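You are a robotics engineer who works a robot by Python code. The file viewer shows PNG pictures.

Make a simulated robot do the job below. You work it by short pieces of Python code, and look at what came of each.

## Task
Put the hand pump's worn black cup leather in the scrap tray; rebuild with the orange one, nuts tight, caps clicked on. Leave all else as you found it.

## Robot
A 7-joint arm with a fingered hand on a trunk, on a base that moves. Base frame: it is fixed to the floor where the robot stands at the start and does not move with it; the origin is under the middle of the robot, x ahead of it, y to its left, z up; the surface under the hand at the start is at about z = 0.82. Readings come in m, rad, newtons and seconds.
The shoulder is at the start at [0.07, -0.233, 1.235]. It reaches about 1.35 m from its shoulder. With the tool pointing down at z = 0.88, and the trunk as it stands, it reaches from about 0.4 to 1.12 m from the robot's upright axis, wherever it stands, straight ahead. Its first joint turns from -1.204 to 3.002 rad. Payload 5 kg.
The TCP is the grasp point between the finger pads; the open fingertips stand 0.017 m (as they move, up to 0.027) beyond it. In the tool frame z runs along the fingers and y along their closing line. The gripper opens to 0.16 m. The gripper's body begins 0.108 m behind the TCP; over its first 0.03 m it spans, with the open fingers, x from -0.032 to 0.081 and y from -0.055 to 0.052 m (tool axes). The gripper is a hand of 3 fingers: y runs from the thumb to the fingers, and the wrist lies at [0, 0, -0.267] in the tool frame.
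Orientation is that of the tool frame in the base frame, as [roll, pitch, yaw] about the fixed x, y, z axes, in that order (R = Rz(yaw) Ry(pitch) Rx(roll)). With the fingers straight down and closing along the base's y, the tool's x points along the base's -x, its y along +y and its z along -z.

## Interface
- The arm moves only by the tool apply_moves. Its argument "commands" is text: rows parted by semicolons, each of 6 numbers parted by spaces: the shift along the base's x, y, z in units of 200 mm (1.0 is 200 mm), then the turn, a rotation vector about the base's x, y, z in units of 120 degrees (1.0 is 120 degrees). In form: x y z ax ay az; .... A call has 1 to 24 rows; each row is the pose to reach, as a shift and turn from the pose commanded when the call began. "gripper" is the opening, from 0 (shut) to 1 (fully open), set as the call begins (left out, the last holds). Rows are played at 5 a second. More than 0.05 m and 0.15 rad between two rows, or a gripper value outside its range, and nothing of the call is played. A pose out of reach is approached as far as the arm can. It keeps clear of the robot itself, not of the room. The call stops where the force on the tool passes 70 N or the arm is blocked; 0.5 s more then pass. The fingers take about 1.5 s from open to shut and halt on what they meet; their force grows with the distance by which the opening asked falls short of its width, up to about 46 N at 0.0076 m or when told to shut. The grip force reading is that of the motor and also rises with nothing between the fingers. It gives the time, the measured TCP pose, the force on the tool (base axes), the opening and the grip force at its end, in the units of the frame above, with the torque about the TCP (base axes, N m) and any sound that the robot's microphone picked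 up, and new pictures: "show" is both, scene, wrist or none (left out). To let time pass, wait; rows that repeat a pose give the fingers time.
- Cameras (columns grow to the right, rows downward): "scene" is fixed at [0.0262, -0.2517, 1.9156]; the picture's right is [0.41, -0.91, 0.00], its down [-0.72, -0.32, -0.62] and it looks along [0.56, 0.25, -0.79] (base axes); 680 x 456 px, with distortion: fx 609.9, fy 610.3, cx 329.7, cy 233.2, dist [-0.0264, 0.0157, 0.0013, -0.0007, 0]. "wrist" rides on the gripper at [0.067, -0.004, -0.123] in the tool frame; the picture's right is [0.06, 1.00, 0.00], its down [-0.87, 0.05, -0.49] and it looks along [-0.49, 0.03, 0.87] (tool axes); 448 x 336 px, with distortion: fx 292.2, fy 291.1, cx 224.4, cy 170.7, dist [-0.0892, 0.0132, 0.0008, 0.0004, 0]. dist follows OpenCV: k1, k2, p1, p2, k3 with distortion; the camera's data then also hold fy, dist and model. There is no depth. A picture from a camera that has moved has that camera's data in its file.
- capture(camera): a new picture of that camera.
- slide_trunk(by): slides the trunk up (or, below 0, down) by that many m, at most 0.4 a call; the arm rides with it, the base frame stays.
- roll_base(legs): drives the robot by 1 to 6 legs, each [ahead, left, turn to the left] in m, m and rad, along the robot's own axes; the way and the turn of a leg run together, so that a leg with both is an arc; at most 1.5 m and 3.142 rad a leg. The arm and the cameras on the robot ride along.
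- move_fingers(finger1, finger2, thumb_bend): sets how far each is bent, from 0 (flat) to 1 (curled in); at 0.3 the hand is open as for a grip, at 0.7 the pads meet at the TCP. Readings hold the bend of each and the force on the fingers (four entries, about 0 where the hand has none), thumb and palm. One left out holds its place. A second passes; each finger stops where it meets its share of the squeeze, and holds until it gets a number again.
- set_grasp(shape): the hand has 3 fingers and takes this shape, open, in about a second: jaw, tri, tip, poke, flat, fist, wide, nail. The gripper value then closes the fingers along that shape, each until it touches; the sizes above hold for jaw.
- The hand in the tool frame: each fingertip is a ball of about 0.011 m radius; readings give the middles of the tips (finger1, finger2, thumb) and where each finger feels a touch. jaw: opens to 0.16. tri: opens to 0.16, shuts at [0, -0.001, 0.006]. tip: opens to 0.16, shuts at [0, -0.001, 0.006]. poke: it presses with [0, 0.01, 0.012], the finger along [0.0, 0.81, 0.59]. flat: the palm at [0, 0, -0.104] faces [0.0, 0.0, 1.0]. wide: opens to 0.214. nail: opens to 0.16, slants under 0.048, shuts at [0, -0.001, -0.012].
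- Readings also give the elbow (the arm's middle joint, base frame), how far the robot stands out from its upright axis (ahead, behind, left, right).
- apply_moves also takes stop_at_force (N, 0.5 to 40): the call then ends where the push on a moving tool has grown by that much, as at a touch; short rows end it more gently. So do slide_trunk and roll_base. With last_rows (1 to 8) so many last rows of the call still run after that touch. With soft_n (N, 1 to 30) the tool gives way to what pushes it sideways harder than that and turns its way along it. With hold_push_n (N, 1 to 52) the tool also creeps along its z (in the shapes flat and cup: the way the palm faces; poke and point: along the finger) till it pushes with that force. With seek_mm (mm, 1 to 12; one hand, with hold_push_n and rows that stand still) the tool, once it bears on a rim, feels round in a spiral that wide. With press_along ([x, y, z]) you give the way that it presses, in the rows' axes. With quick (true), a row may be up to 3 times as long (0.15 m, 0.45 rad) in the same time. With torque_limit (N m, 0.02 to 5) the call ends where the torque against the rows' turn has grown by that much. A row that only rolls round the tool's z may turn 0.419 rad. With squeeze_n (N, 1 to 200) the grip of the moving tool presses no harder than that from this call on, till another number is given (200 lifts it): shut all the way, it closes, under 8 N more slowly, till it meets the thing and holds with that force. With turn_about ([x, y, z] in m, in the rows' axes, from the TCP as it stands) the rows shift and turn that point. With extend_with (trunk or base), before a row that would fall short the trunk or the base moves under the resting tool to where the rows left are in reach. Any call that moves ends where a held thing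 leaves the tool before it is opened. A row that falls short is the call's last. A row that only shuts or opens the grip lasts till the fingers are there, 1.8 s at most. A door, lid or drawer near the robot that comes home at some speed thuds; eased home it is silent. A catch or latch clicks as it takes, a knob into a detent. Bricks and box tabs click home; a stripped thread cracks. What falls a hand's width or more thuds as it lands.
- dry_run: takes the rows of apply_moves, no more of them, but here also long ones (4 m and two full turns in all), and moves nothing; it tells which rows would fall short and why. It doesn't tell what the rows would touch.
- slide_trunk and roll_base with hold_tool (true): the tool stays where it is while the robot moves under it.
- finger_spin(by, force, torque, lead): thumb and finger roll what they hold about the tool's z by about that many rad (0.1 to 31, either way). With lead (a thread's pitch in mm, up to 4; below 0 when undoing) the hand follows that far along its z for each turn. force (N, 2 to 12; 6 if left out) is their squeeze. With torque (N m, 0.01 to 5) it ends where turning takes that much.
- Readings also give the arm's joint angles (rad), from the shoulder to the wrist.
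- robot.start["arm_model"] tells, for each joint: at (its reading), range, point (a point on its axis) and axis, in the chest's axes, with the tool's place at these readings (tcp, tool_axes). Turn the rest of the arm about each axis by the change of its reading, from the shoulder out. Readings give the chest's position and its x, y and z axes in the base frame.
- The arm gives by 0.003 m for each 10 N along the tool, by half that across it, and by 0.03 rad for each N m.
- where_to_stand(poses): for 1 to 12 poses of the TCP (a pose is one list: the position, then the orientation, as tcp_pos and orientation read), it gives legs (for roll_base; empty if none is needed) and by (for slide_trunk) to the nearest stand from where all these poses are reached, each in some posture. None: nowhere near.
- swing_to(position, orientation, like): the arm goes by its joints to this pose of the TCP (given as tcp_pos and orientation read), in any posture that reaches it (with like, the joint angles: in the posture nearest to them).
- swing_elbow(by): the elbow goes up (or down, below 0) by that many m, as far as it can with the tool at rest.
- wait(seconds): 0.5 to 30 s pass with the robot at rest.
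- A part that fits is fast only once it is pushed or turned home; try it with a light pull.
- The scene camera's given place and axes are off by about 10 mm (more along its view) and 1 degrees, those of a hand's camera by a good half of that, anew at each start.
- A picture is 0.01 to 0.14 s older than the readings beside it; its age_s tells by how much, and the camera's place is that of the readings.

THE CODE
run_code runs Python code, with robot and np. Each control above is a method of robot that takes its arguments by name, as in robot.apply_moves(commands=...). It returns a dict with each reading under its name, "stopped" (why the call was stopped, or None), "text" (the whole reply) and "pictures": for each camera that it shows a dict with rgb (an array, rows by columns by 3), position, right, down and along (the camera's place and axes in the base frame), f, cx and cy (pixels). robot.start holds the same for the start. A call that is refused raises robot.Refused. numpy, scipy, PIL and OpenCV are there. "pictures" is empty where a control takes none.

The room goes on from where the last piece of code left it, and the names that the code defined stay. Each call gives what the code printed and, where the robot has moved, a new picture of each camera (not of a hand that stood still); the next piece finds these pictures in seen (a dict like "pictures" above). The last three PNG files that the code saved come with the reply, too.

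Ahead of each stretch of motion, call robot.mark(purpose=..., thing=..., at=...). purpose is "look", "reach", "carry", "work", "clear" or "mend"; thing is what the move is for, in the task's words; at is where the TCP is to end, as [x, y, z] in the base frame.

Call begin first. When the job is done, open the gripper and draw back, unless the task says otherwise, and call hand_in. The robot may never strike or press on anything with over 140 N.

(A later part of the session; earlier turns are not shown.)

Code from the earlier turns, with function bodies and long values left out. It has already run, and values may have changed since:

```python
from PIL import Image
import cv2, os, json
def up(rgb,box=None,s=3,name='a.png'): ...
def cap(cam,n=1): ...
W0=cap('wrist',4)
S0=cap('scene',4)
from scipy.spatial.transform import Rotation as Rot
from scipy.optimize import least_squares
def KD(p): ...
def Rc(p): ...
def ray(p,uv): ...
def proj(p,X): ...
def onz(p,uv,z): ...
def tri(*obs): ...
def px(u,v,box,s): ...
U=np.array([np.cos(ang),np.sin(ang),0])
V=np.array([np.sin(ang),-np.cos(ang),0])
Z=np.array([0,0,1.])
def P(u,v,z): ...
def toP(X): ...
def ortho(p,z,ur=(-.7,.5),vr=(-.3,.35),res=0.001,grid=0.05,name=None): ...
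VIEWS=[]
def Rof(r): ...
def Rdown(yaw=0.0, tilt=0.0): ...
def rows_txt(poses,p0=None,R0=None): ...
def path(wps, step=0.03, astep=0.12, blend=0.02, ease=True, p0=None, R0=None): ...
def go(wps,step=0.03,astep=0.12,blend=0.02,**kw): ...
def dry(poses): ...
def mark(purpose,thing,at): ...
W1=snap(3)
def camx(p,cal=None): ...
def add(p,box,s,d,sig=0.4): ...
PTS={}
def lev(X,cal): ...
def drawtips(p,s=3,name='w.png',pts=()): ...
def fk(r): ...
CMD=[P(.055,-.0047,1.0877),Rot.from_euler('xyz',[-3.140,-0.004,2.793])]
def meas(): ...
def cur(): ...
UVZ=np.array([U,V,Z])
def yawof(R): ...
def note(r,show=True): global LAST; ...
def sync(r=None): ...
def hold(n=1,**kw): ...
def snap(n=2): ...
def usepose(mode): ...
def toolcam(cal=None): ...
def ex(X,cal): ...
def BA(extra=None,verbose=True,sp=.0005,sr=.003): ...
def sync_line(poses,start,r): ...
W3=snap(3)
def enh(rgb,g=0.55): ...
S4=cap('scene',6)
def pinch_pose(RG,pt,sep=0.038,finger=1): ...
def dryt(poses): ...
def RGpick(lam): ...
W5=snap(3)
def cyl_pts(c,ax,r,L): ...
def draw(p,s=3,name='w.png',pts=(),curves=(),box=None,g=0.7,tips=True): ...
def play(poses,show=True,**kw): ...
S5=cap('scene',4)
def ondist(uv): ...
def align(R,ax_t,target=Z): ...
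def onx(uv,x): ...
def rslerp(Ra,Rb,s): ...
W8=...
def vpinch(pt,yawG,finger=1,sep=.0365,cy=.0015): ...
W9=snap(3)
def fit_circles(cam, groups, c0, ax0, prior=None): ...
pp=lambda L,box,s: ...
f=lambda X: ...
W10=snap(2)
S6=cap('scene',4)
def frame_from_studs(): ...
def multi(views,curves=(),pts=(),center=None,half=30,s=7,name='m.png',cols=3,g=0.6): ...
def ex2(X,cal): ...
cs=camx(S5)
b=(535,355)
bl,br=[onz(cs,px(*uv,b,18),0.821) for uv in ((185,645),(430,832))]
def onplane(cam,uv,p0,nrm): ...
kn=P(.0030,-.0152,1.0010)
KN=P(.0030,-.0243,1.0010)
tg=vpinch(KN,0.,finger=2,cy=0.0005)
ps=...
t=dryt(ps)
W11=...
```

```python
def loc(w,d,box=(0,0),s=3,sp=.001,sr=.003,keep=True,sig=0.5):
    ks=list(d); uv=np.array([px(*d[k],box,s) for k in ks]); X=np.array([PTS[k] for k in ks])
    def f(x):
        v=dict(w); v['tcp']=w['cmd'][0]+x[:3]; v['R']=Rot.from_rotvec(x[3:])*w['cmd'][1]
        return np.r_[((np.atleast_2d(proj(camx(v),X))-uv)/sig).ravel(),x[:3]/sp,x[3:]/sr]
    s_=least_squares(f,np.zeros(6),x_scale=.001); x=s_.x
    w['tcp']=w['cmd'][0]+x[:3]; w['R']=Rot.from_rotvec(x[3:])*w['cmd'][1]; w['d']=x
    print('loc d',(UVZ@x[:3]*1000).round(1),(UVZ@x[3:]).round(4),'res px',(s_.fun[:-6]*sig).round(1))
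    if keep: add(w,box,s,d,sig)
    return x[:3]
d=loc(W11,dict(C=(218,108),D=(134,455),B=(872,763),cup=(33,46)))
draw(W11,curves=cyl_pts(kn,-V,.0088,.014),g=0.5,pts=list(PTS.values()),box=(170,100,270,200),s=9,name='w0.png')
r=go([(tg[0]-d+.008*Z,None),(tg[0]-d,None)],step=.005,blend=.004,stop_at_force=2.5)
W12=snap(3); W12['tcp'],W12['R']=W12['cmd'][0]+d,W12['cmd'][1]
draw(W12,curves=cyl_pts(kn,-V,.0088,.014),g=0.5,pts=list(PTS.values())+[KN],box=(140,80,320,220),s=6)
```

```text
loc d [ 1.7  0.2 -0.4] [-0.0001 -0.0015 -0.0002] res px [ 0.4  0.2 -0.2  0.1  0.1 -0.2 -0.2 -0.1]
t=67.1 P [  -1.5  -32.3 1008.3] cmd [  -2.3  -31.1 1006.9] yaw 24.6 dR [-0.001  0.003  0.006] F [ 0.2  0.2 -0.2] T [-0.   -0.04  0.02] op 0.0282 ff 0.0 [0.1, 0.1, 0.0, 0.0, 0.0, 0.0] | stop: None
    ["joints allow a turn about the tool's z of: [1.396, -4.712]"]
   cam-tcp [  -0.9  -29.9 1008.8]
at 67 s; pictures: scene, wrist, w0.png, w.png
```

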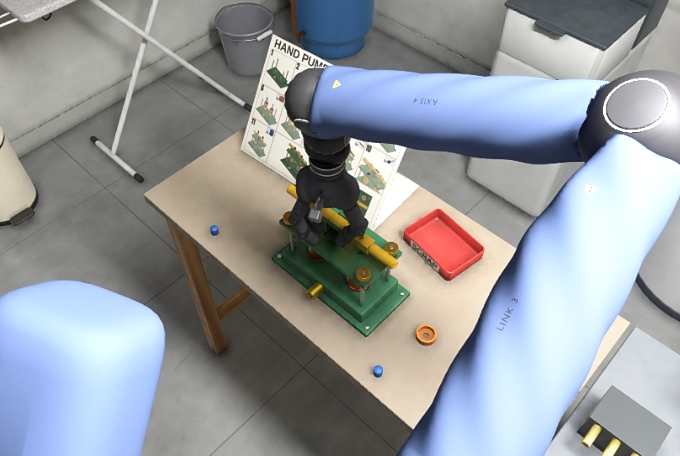

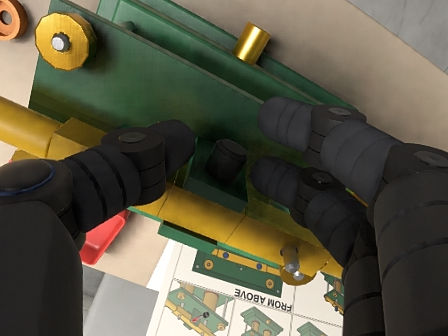

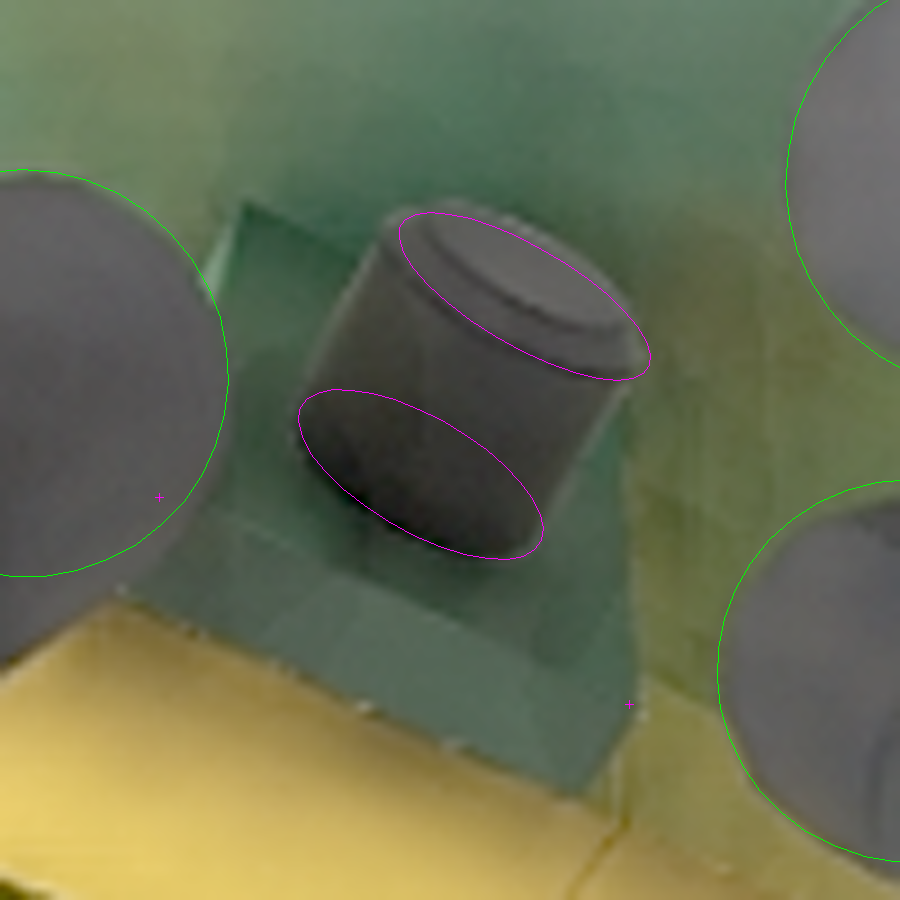

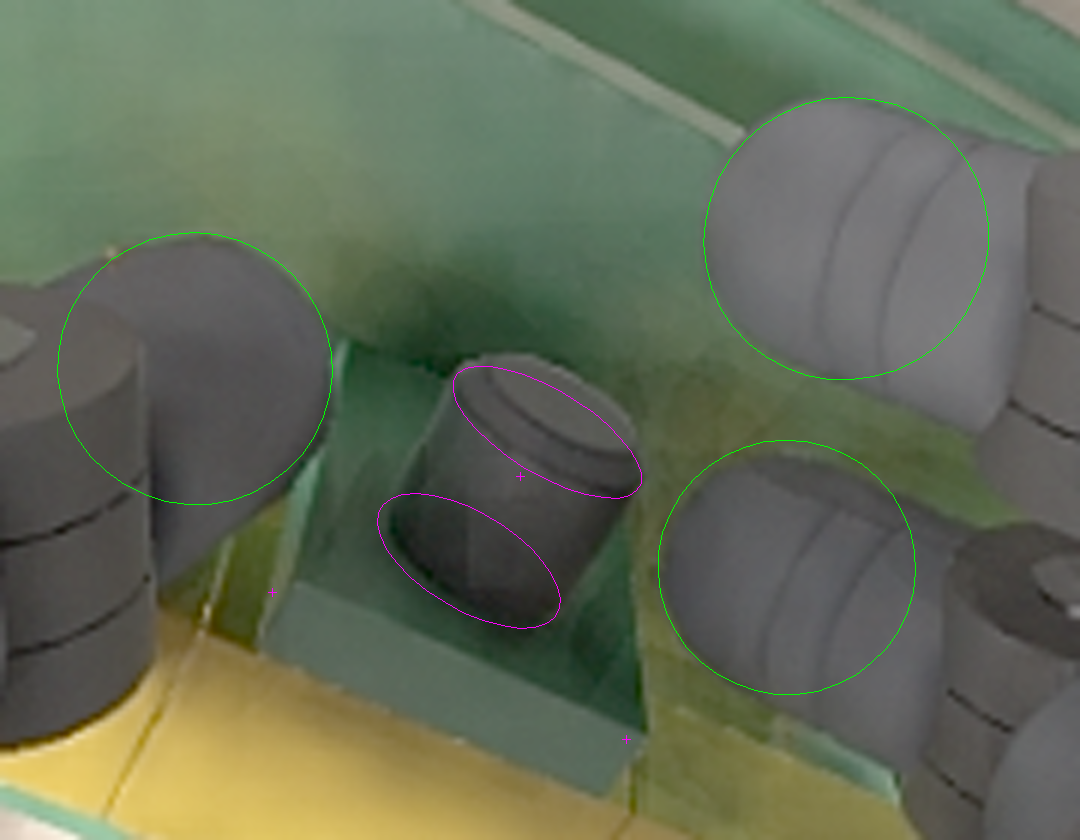

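```python
r=note(robot.move_fingers(finger2=0.73,thumb_bend=0.68)); print(r['fingertips'],r['bend'])
p=snap(2); VIEWS.pop(); p['tcp'],p['R']=p['cmd'][0]+d,p['cmd'][1]
draw(p,curves=cyl_pts(kn,-V,.0088,.014),g=0.5,pts=[KN],box=(140,80,320,220),s=6)
```

```text
t=68.4 P [  -1.6  -33.1 1008.3] cmd [  -2.3  -31.1 1006.9] yaw 24.6 dR [-0.     0.004  0.005] F [ 2.4 -9.4  8.4] T [0.13 0.09 0.01] op 0.0291 ff 0.1 [0.0, 0.0, 0.1, 0.0, 0.0, 0.0] | stop: None
    ['mean force: [-2.64, 0.99, 2.22]']
[[0.0147, 0.0244, 0.0066], [-0.0152, 0.0107, 0.0037], [-0.0001, -0.0171, 0.0055]] [0.63, 0.7, 0.68]
   cam-tcp [  -0.6  -32.5 1010.7]
at 69 s; pictures: scene, wrist, w.png
```

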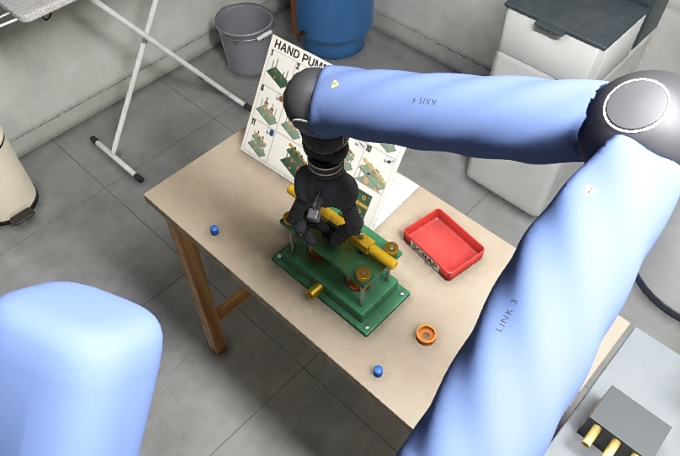

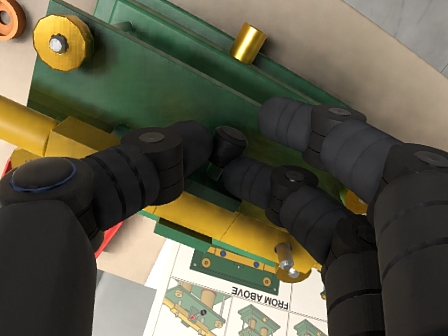

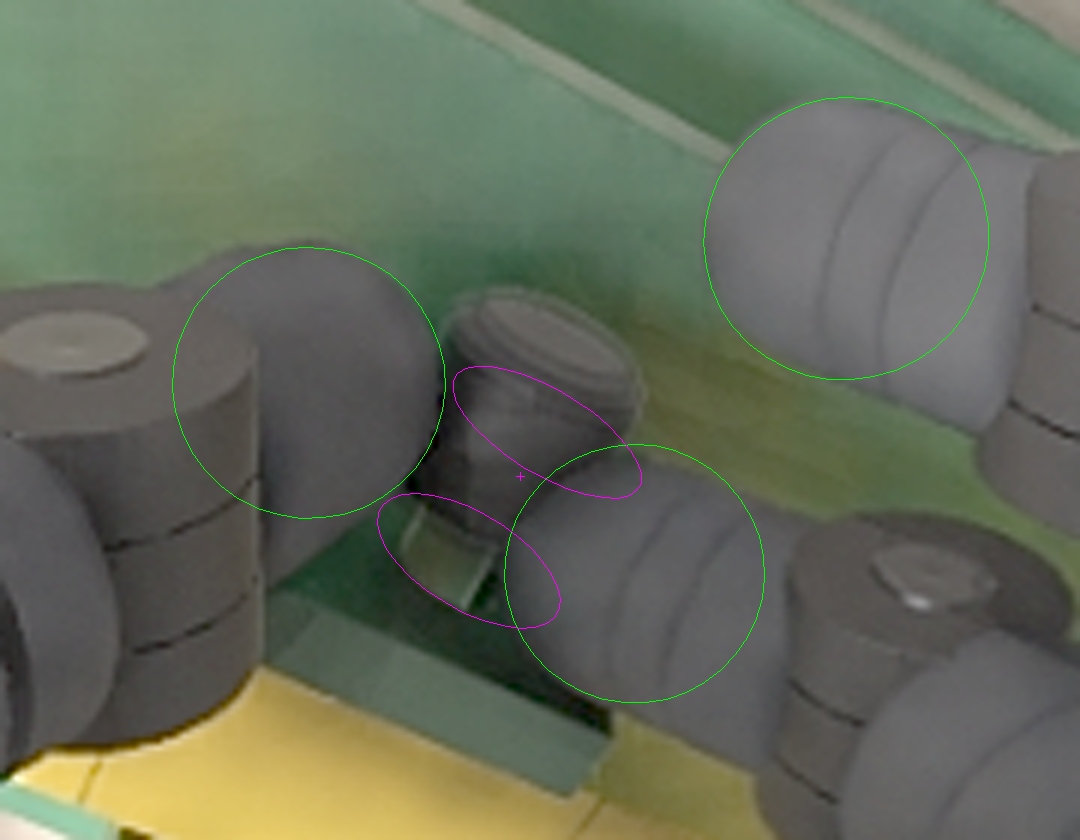

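```python
r=note(robot.wait(seconds=0.5)); print(r['fingertips'],r['bend'])
p=snap(3); VIEWS.pop(); p['tcp'],p['R']=p['cmd'][0]+d,p['cmd'][1]
draw(p,curves=cyl_pts(kn,-V,.0088,.014),g=0.45,pts=[KN],box=(140,80,320,220),s=6,tips=False)
up(enh(cap('scene',3)['rgb'],.6),(295,195,375,265),14,'s.png')
```

```text
t=73.8 P [  -3.1  -34.8 1008.1] cmd [  -2.3  -31.1 1006.9] yaw 24.6 dR [ 0.001 -0.001  0.006] F [ -6.7 -17.    2.7] T [ 0.35 -0.16  0.06] op 0.0282 ff 0.1 [0.1, 0.1, 0.1, 0.1, 0.0, 0.0] | stop: None
    ['mean force: [-14.84, 0.23, 1.86]', 'heard: thud']
[[0.0147, 0.0244, 0.0066], [-0.0149, 0.0045, 0.0016], [-0.0006, -0.0165, 0.0053]] [0.63, 0.73, 0.68]
   cam-tcp [  -2.5  -34.  1007.9]
at 75 s; pictures: scene, wrist, w.png, s.png
```

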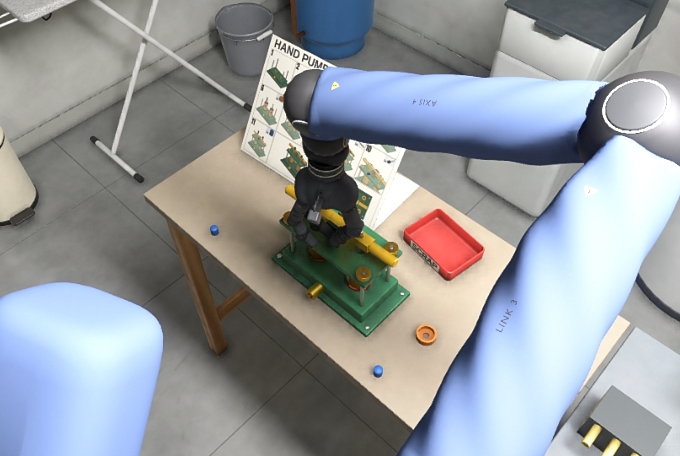

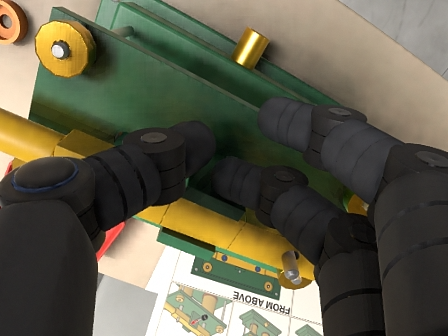

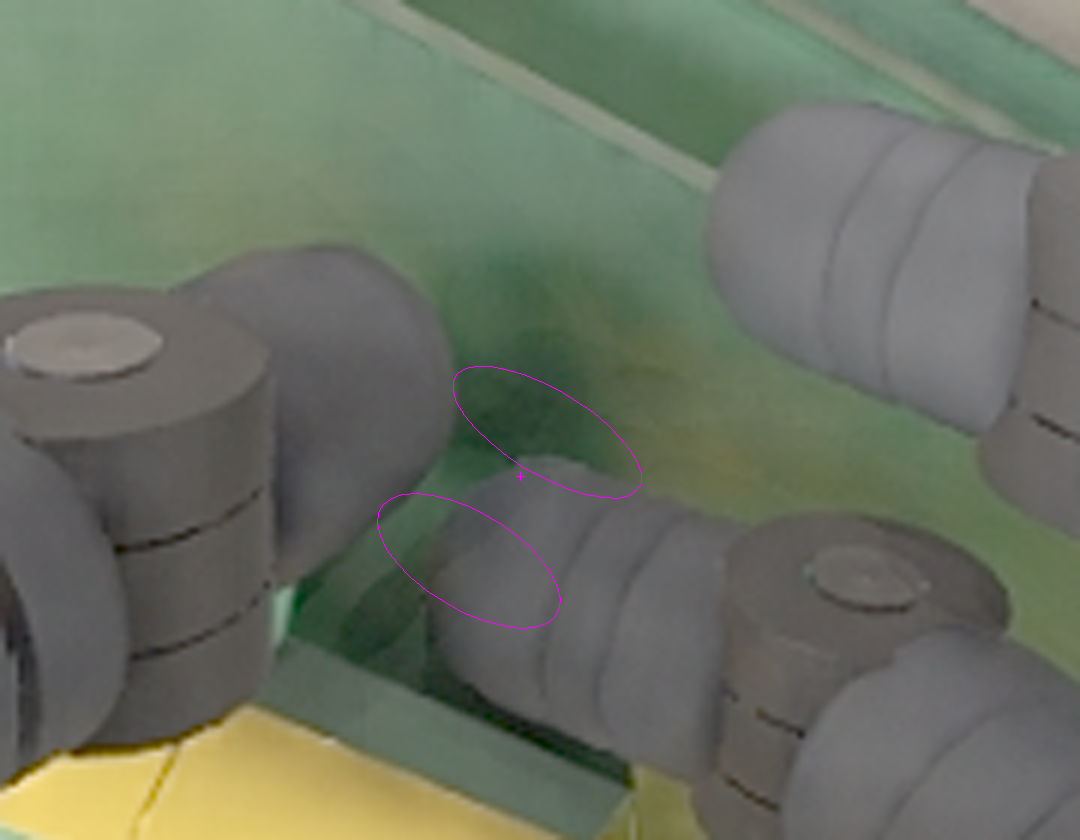

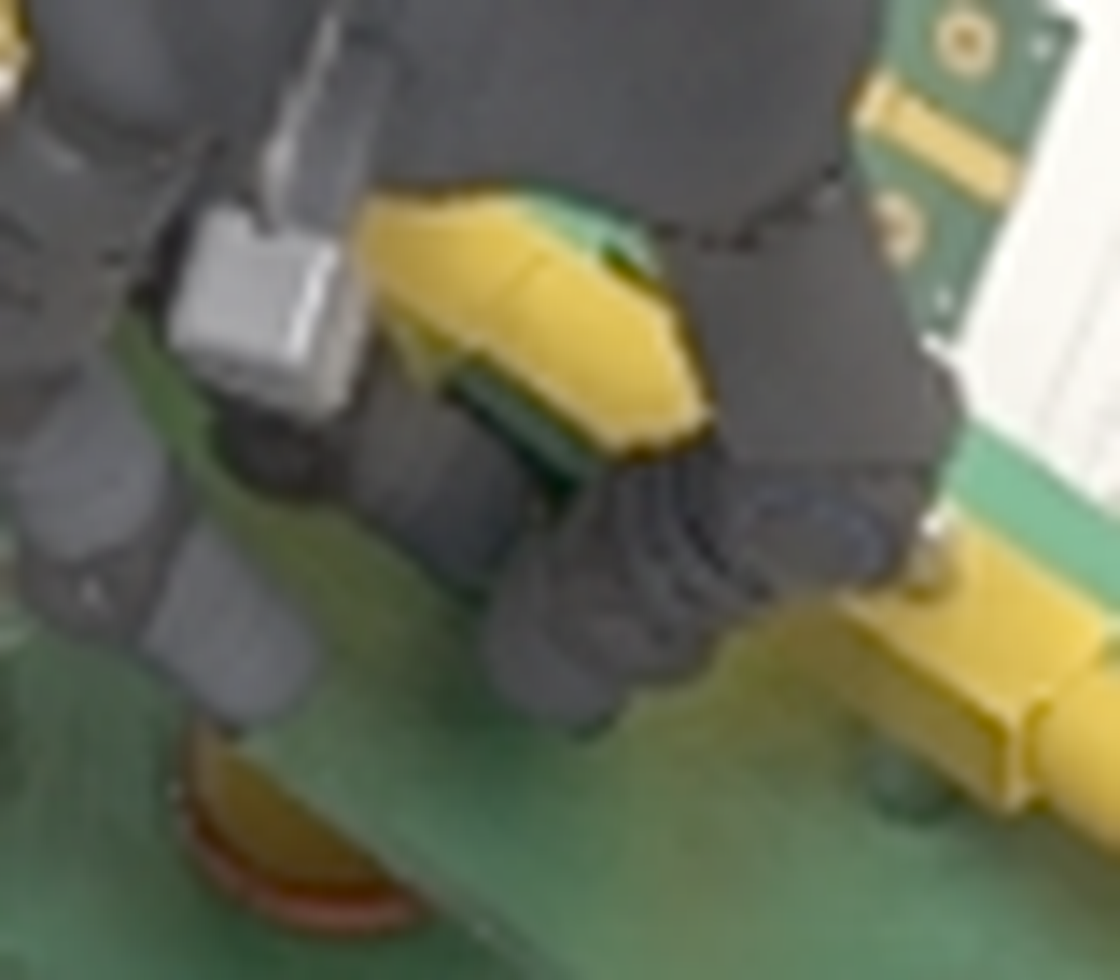

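```python
mark('mend','pivot pin',CMD[0])
r=note(robot.move_fingers(finger2=0.63)); print(r['fingertips'],r['bend'])
S7=cap('scene',6)
up(enh(S7['rgb'],.7),None,2,'s.png')
df=np.abs(S7['rgb'].astype(float)-S0['rgb']).sum(2); df2=np.abs(S7['rgb'].astype(float)-S6['rgb']).sum(2); df3=np.abs(S7['rgb'].astype(float)-S4['rgb']).sum(2)
m=np.minimum(np.minimum(df,df2),df3); up(np.clip(m*3,0,255).astype(np.uint8),None,2,'d.png')
p=cap('wrist',3); up(enh(p['rgb'],.7),None,3,'w.png')
```

```text
t=76.1 P [  -2.6  -31.7 1005.8] cmd [  -2.3  -31.1 1006.9] yaw 24.4 dR [-0.    -0.001  0.002] F [ 0.2 -0.2  0.2] T [ 0.01 -0.    0.02] op 0.0282 ff 0.1 [0.0, 0.1, 0.0, 0.1, 0.0, 0.1] | stop: None
    ['mean force: [-6.7, -0.38, 0.35]']
[[0.0147, 0.0244, 0.0066], [-0.015, 0.0235, 0.0063], [-0.0006, -0.0165, 0.0053]] [0.63, 0.64, 0.68]
at 76 s; pictures: scene, wrist, s.png, d.png, w.png
```

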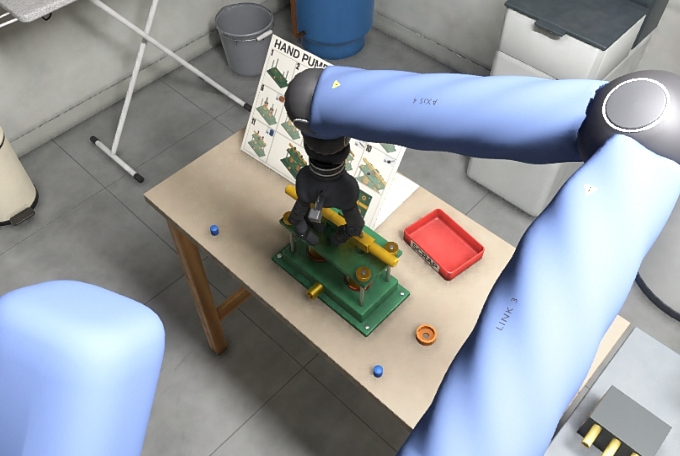

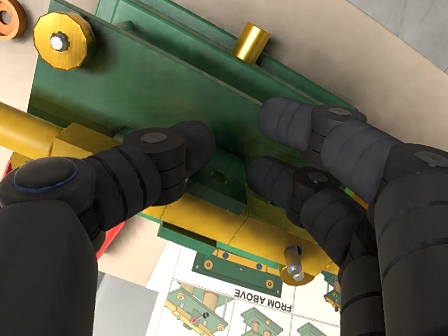

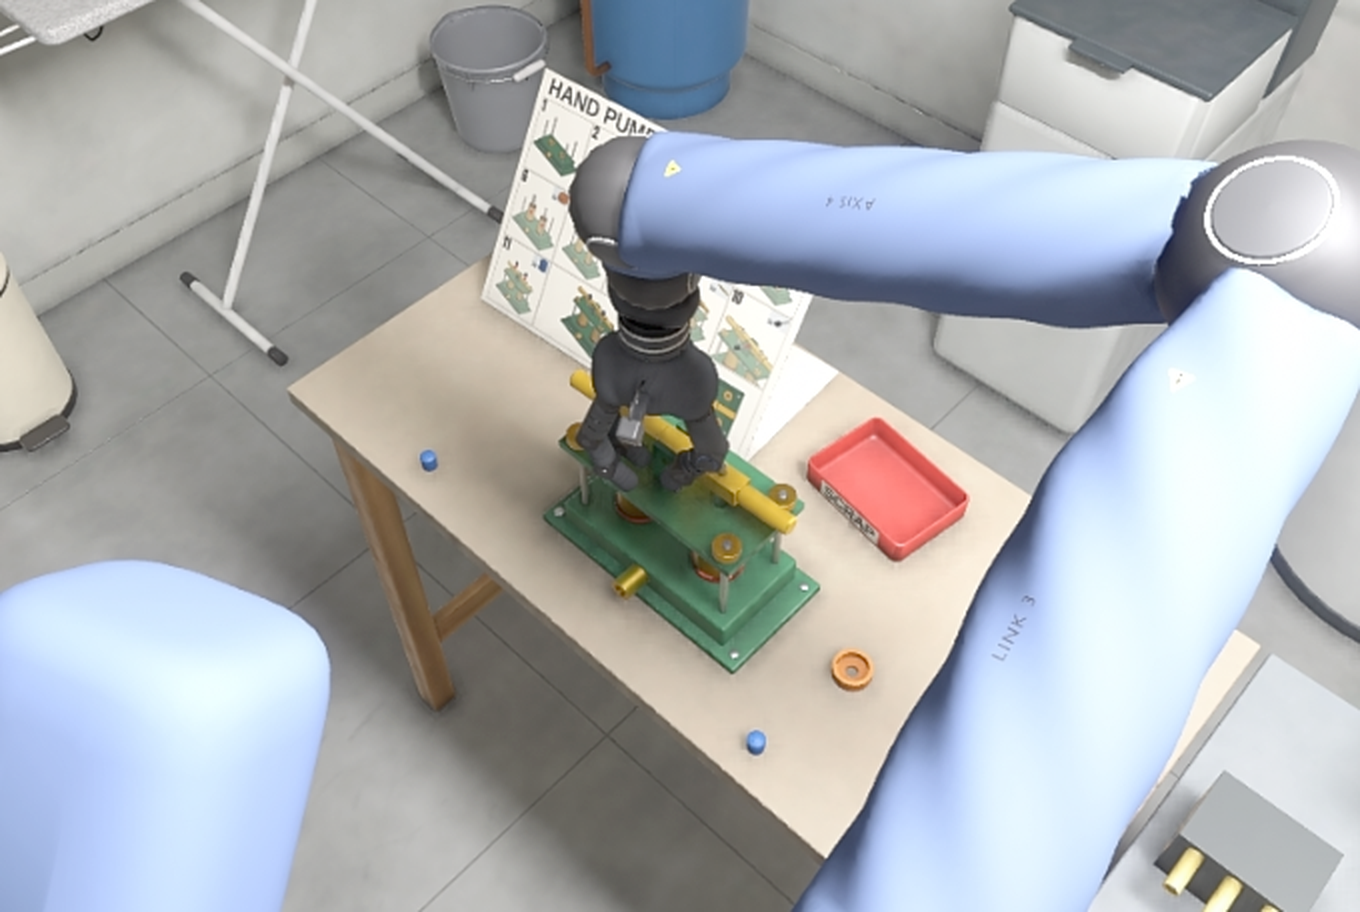

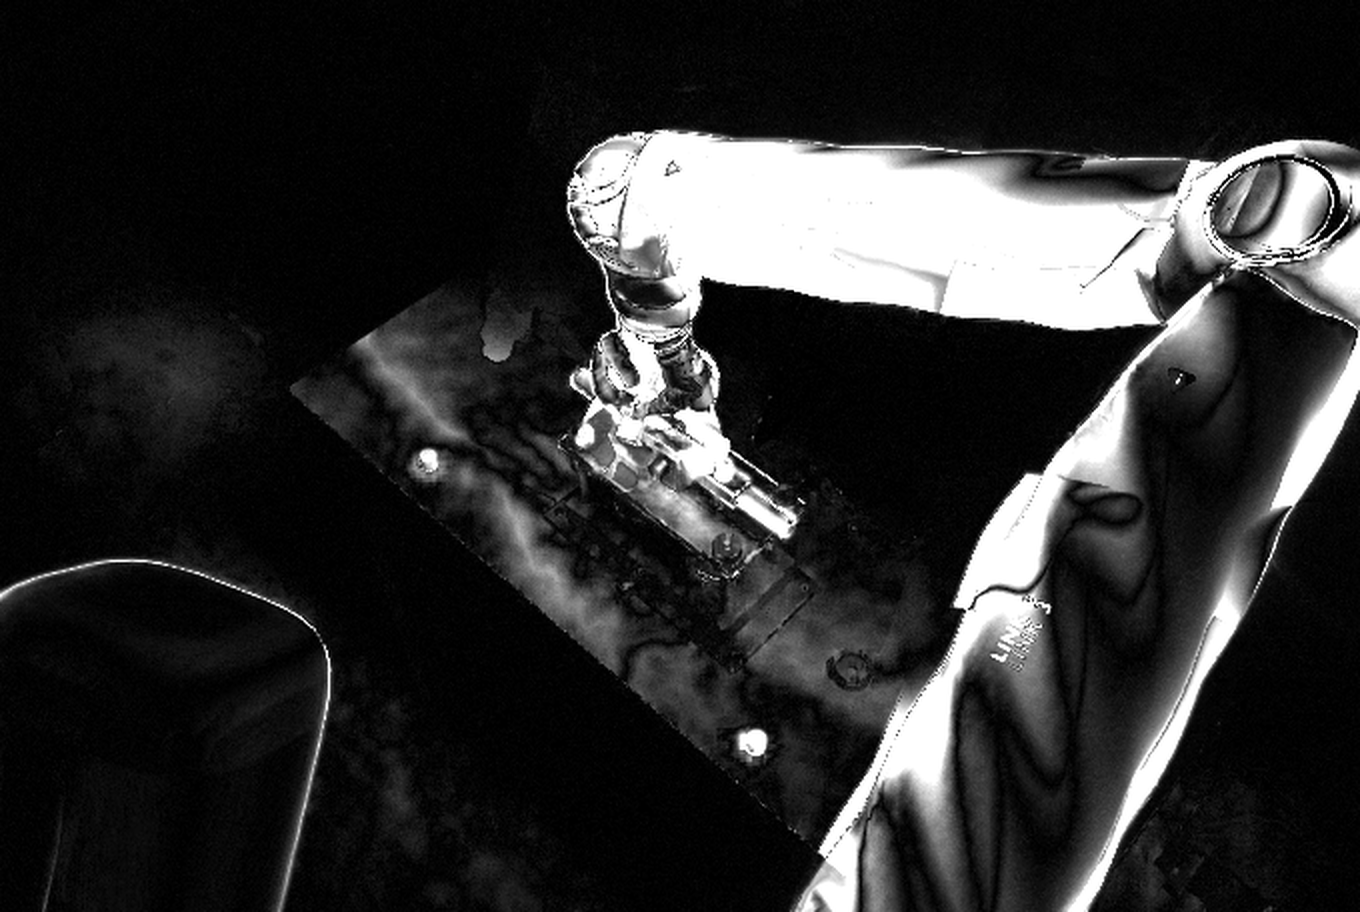

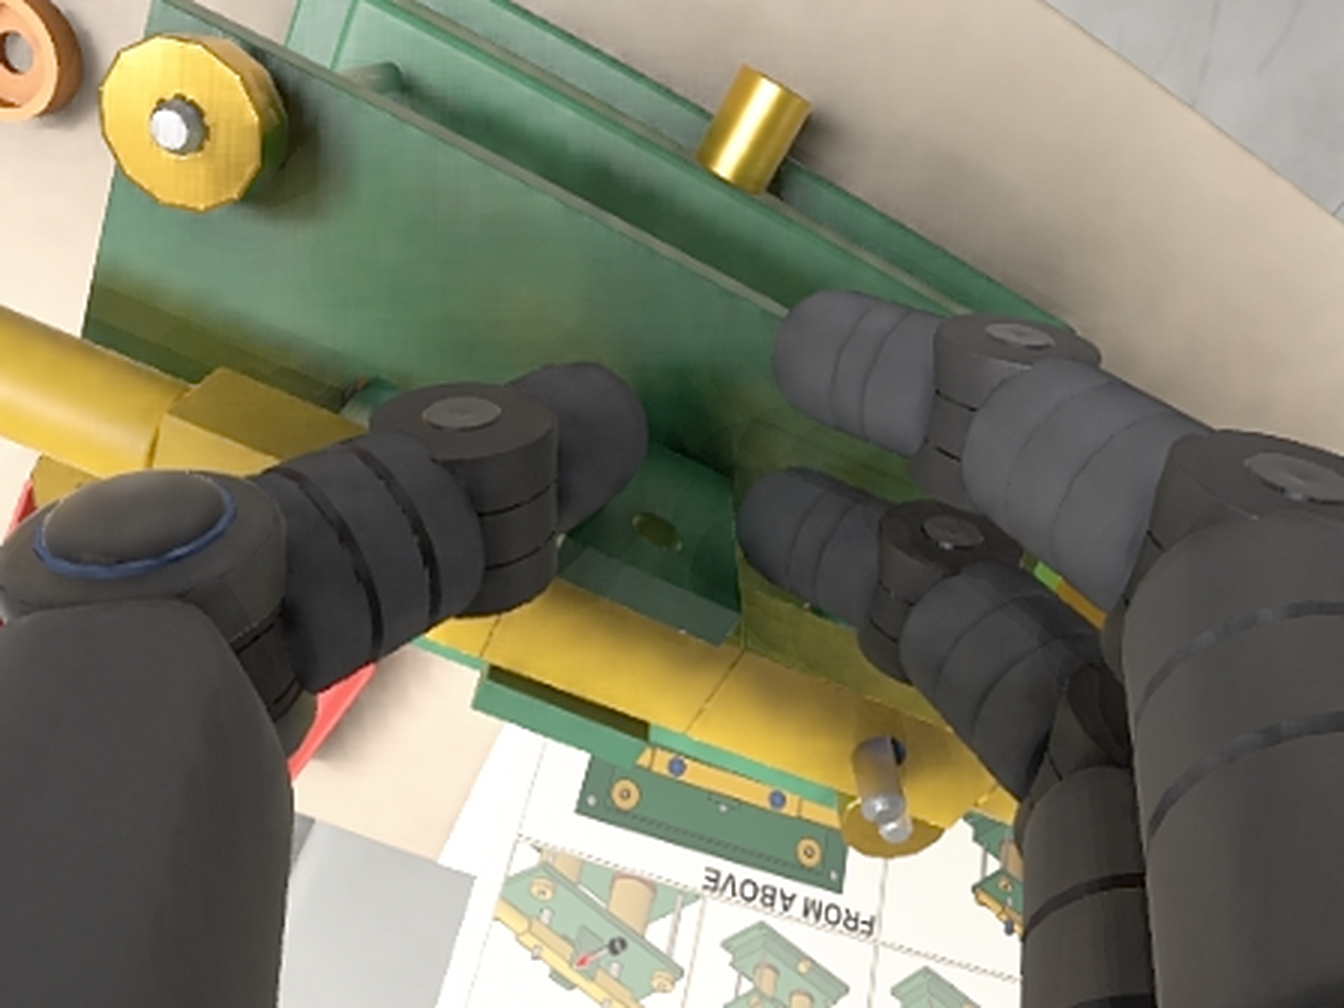

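```python
def floormap(p,xr=(-1.0,1.4),yr=(-1.0,1.6),res=0.0025,z=0.,name='f.png',cam=None,grid=.2,g=.7):
    cam=cam or camx(p)
    xs=np.arange(xr[1],xr[0],-res); ys=np.arange(yr[1],yr[0],-res); yy,xx=np.meshgrid(ys,xs)
    X=np.stack([xx,yy,np.full_like(xx,z)],-1).reshape(-1,3); c=(X-cam['position'])@Rc(cam)
    uv=proj(cam,X); bad=(c[:,2]<=0)|(np.hypot(c[:,0],c[:,1])>1.3*c[:,2]); uv[bad]=-10
    uv=uv.reshape(len(xs),len(ys),2).astype(np.float32)
    im=cv2.remap(enh(p['rgb'],g),uv[...,0],uv[...,1],cv2.INTER_CUBIC)
    for x in np.arange(np.ceil(xr[0]/grid)*grid,xr[1],grid):
        i=int(round((xr[1]-x)/res)); cv2.putText(im,'%.2f'%x,(2,i+4),0,.36,(255,0,255),1)
        for y in np.arange(np.ceil(yr[0]/grid)*grid,yr[1],grid):
            j=int(round((yr[1]-y)/res)); cv2.drawMarker(im,(j,i),(255,0,255),0,5,1); cv2.putText(im,'%.2f'%y,(j-12,10),0,.36,(255,0,255),1)
    Image.fromarray(im).save(name); return im
floormap(S7)
for yw in (90,120,150):
    print(yw,dryt([(CMD[0]+.06*Z,CMD[1]),(np.array([.48,.12,1.12]),Rdown(np.radians(yw)))]))
```

```text
90 every row is in reach
120 every row is in reach
150 every row is in reach
at 76 s; pictures: scene, wrist, f.png
```

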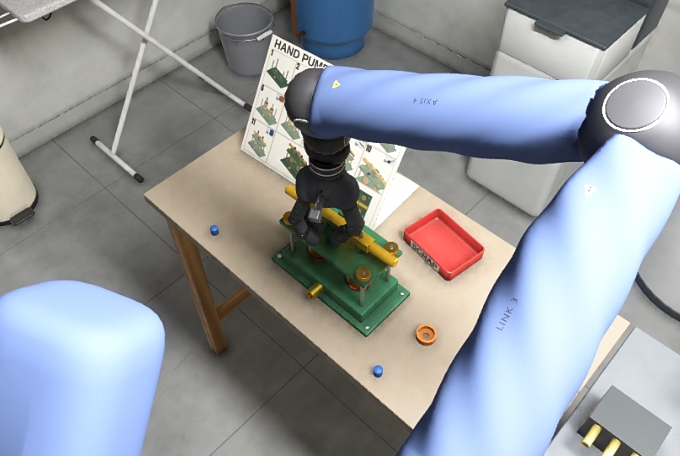

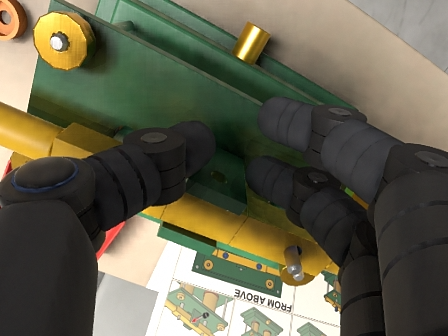

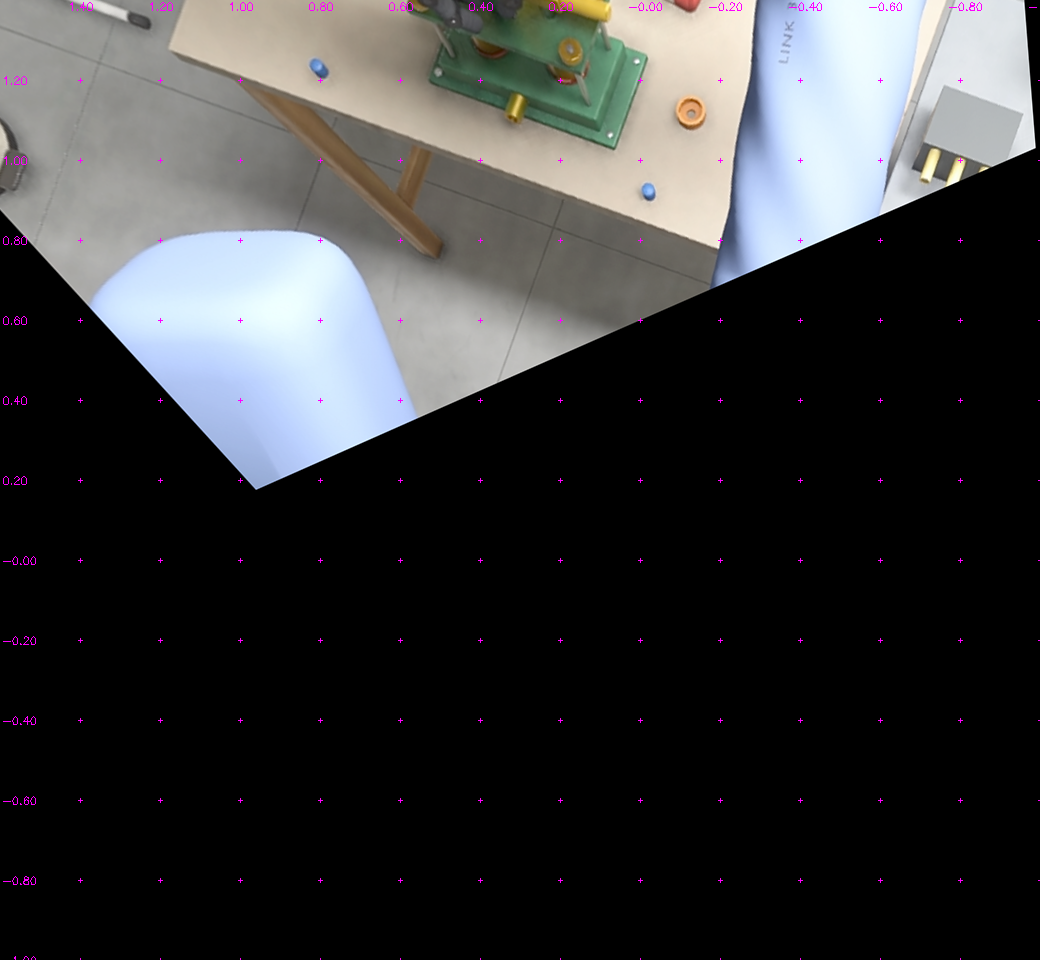

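```python
look=(np.array([.50,.14,1.10]),Rdown(np.radians(150)))
mark('look','pivot pin',look[0])
r=go([(CMD[0]+.045*Z-.02*V,None)],step=.025)
r=go([(CMD[0]+.03*Z-.03*V,rslerp(CMD[1],look[1],.2)),look],step=.04,astep=.145,gripper=1.0)
W13=snap(5); W13['tcp'],W13['R']=W13['cmd']
up(enh(W13['rgb'],.7),None,3,'w.png'); floormap(W13)
```

```text
t=77.0 P [  -1.4  -52.6 1051.9] cmd [  -2.3  -51.1 1051.9] yaw 24.5 dR [-0.001  0.002  0.004] F [ 0.7 -0.1  0.6] T [0.03 0.01 0.02] op 0.0282 ff 0.0 [0.0, 0.0, 0.1, 0.0, 0.0, 0.1] | stop: None
    ["joints allow a turn about the tool's z of: [1.396, -4.712]"]
t=80.7 P [  30.  -226.5 1100. ] cmd [  30.2 -226.4 1100. ] yaw 150.2 dR [-0.003  0.003  0.004] F [-0.8  0.4 -0.4] T [-0.01  0.01  0.  ] op 0.1591 ff 0.1 [0.0, 0.0, 0.0, 0.0, 0.1, 0.0] | stop: None
    ["joints allow a turn about the tool's z of: [3.316, -2.967]"]
   cam-tcp [  31.6 -226.1 1102. ]
at 81 s; pictures: scene, wrist, w.png, f.png
```

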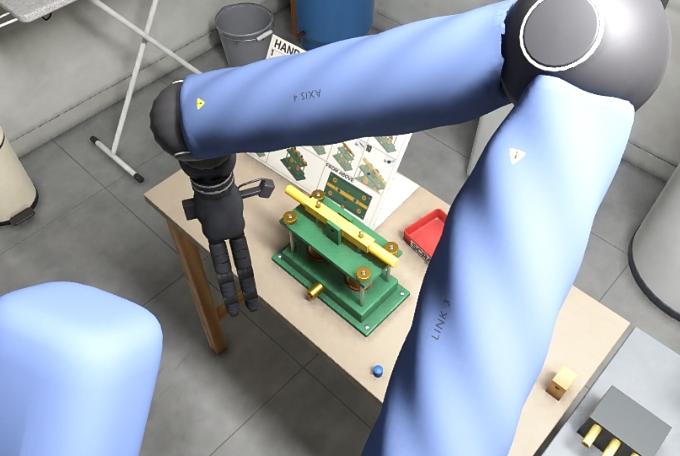

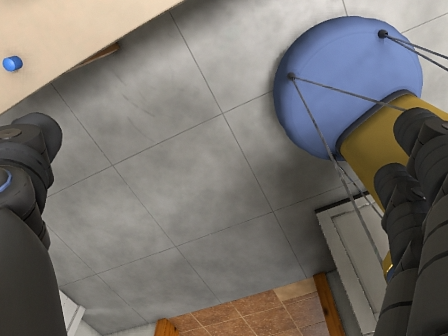

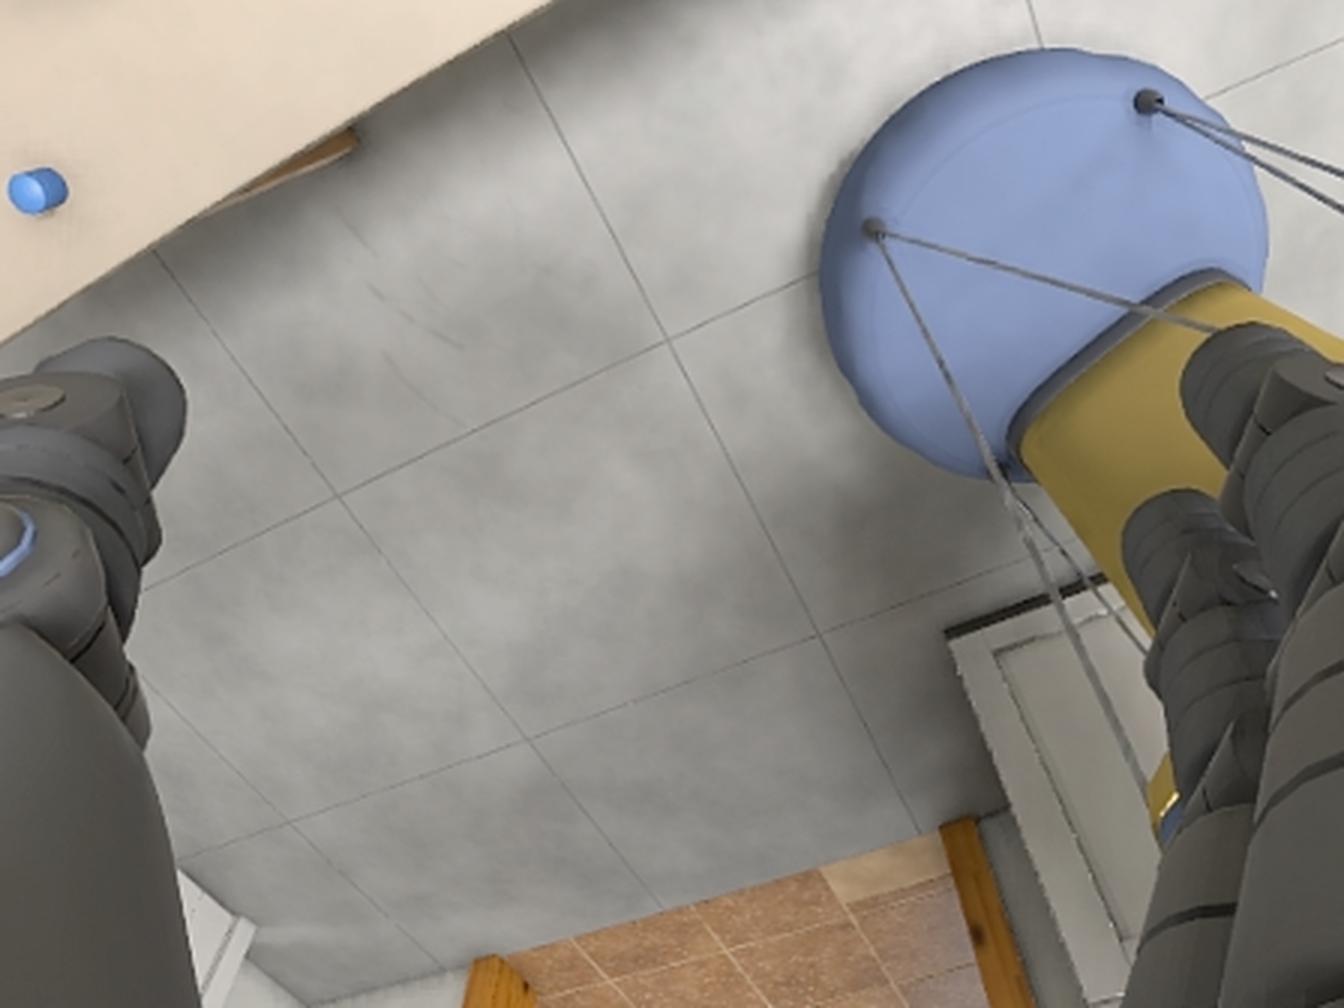

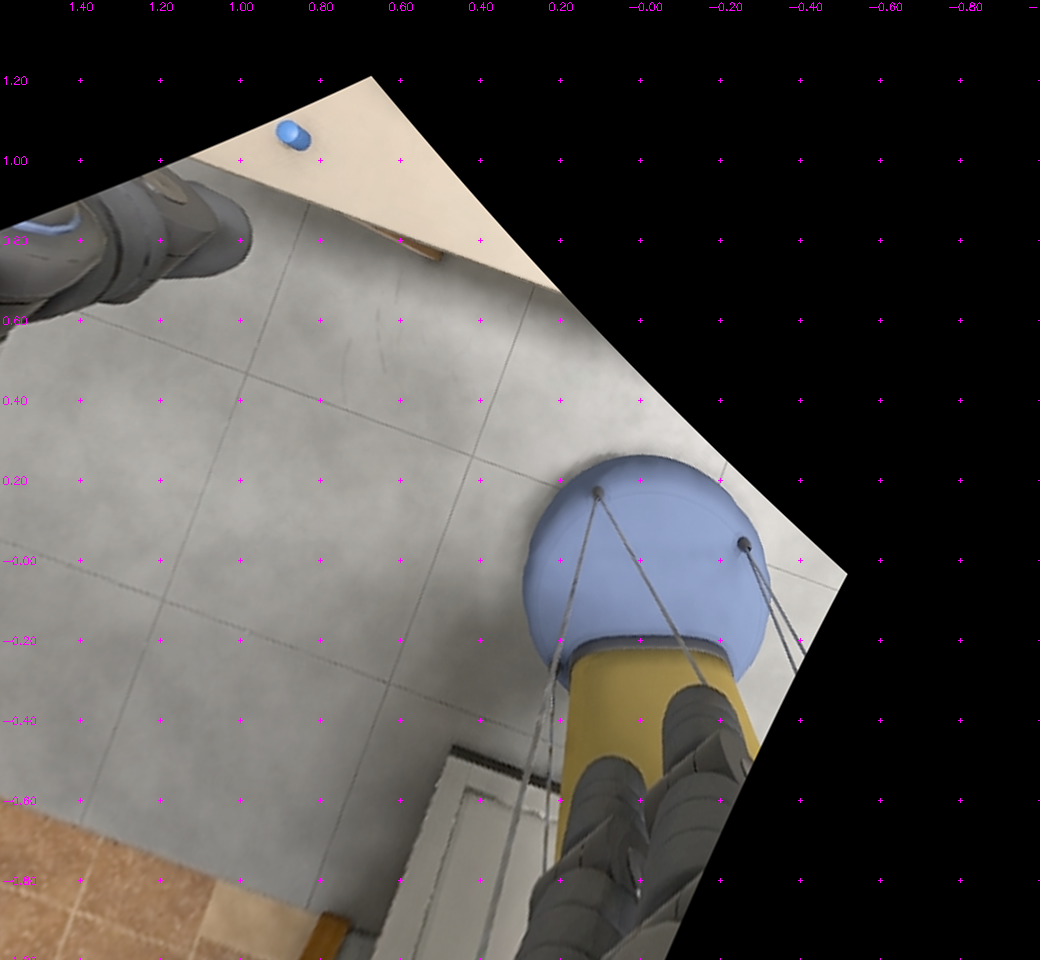

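```python
S8=cap('scene',6)
up(enh(S8['rgb'],.6),(255,165,425,345),6,'s.png')
up(enh(S8['rgb'],.6),(150,280,420,456),5,'s2.png')
up(enh(W13['rgb'],.8),(250,0,448,200),6,'w.png')
```

```text
at 81 s; pictures: s.png, s2.png, w.png
```

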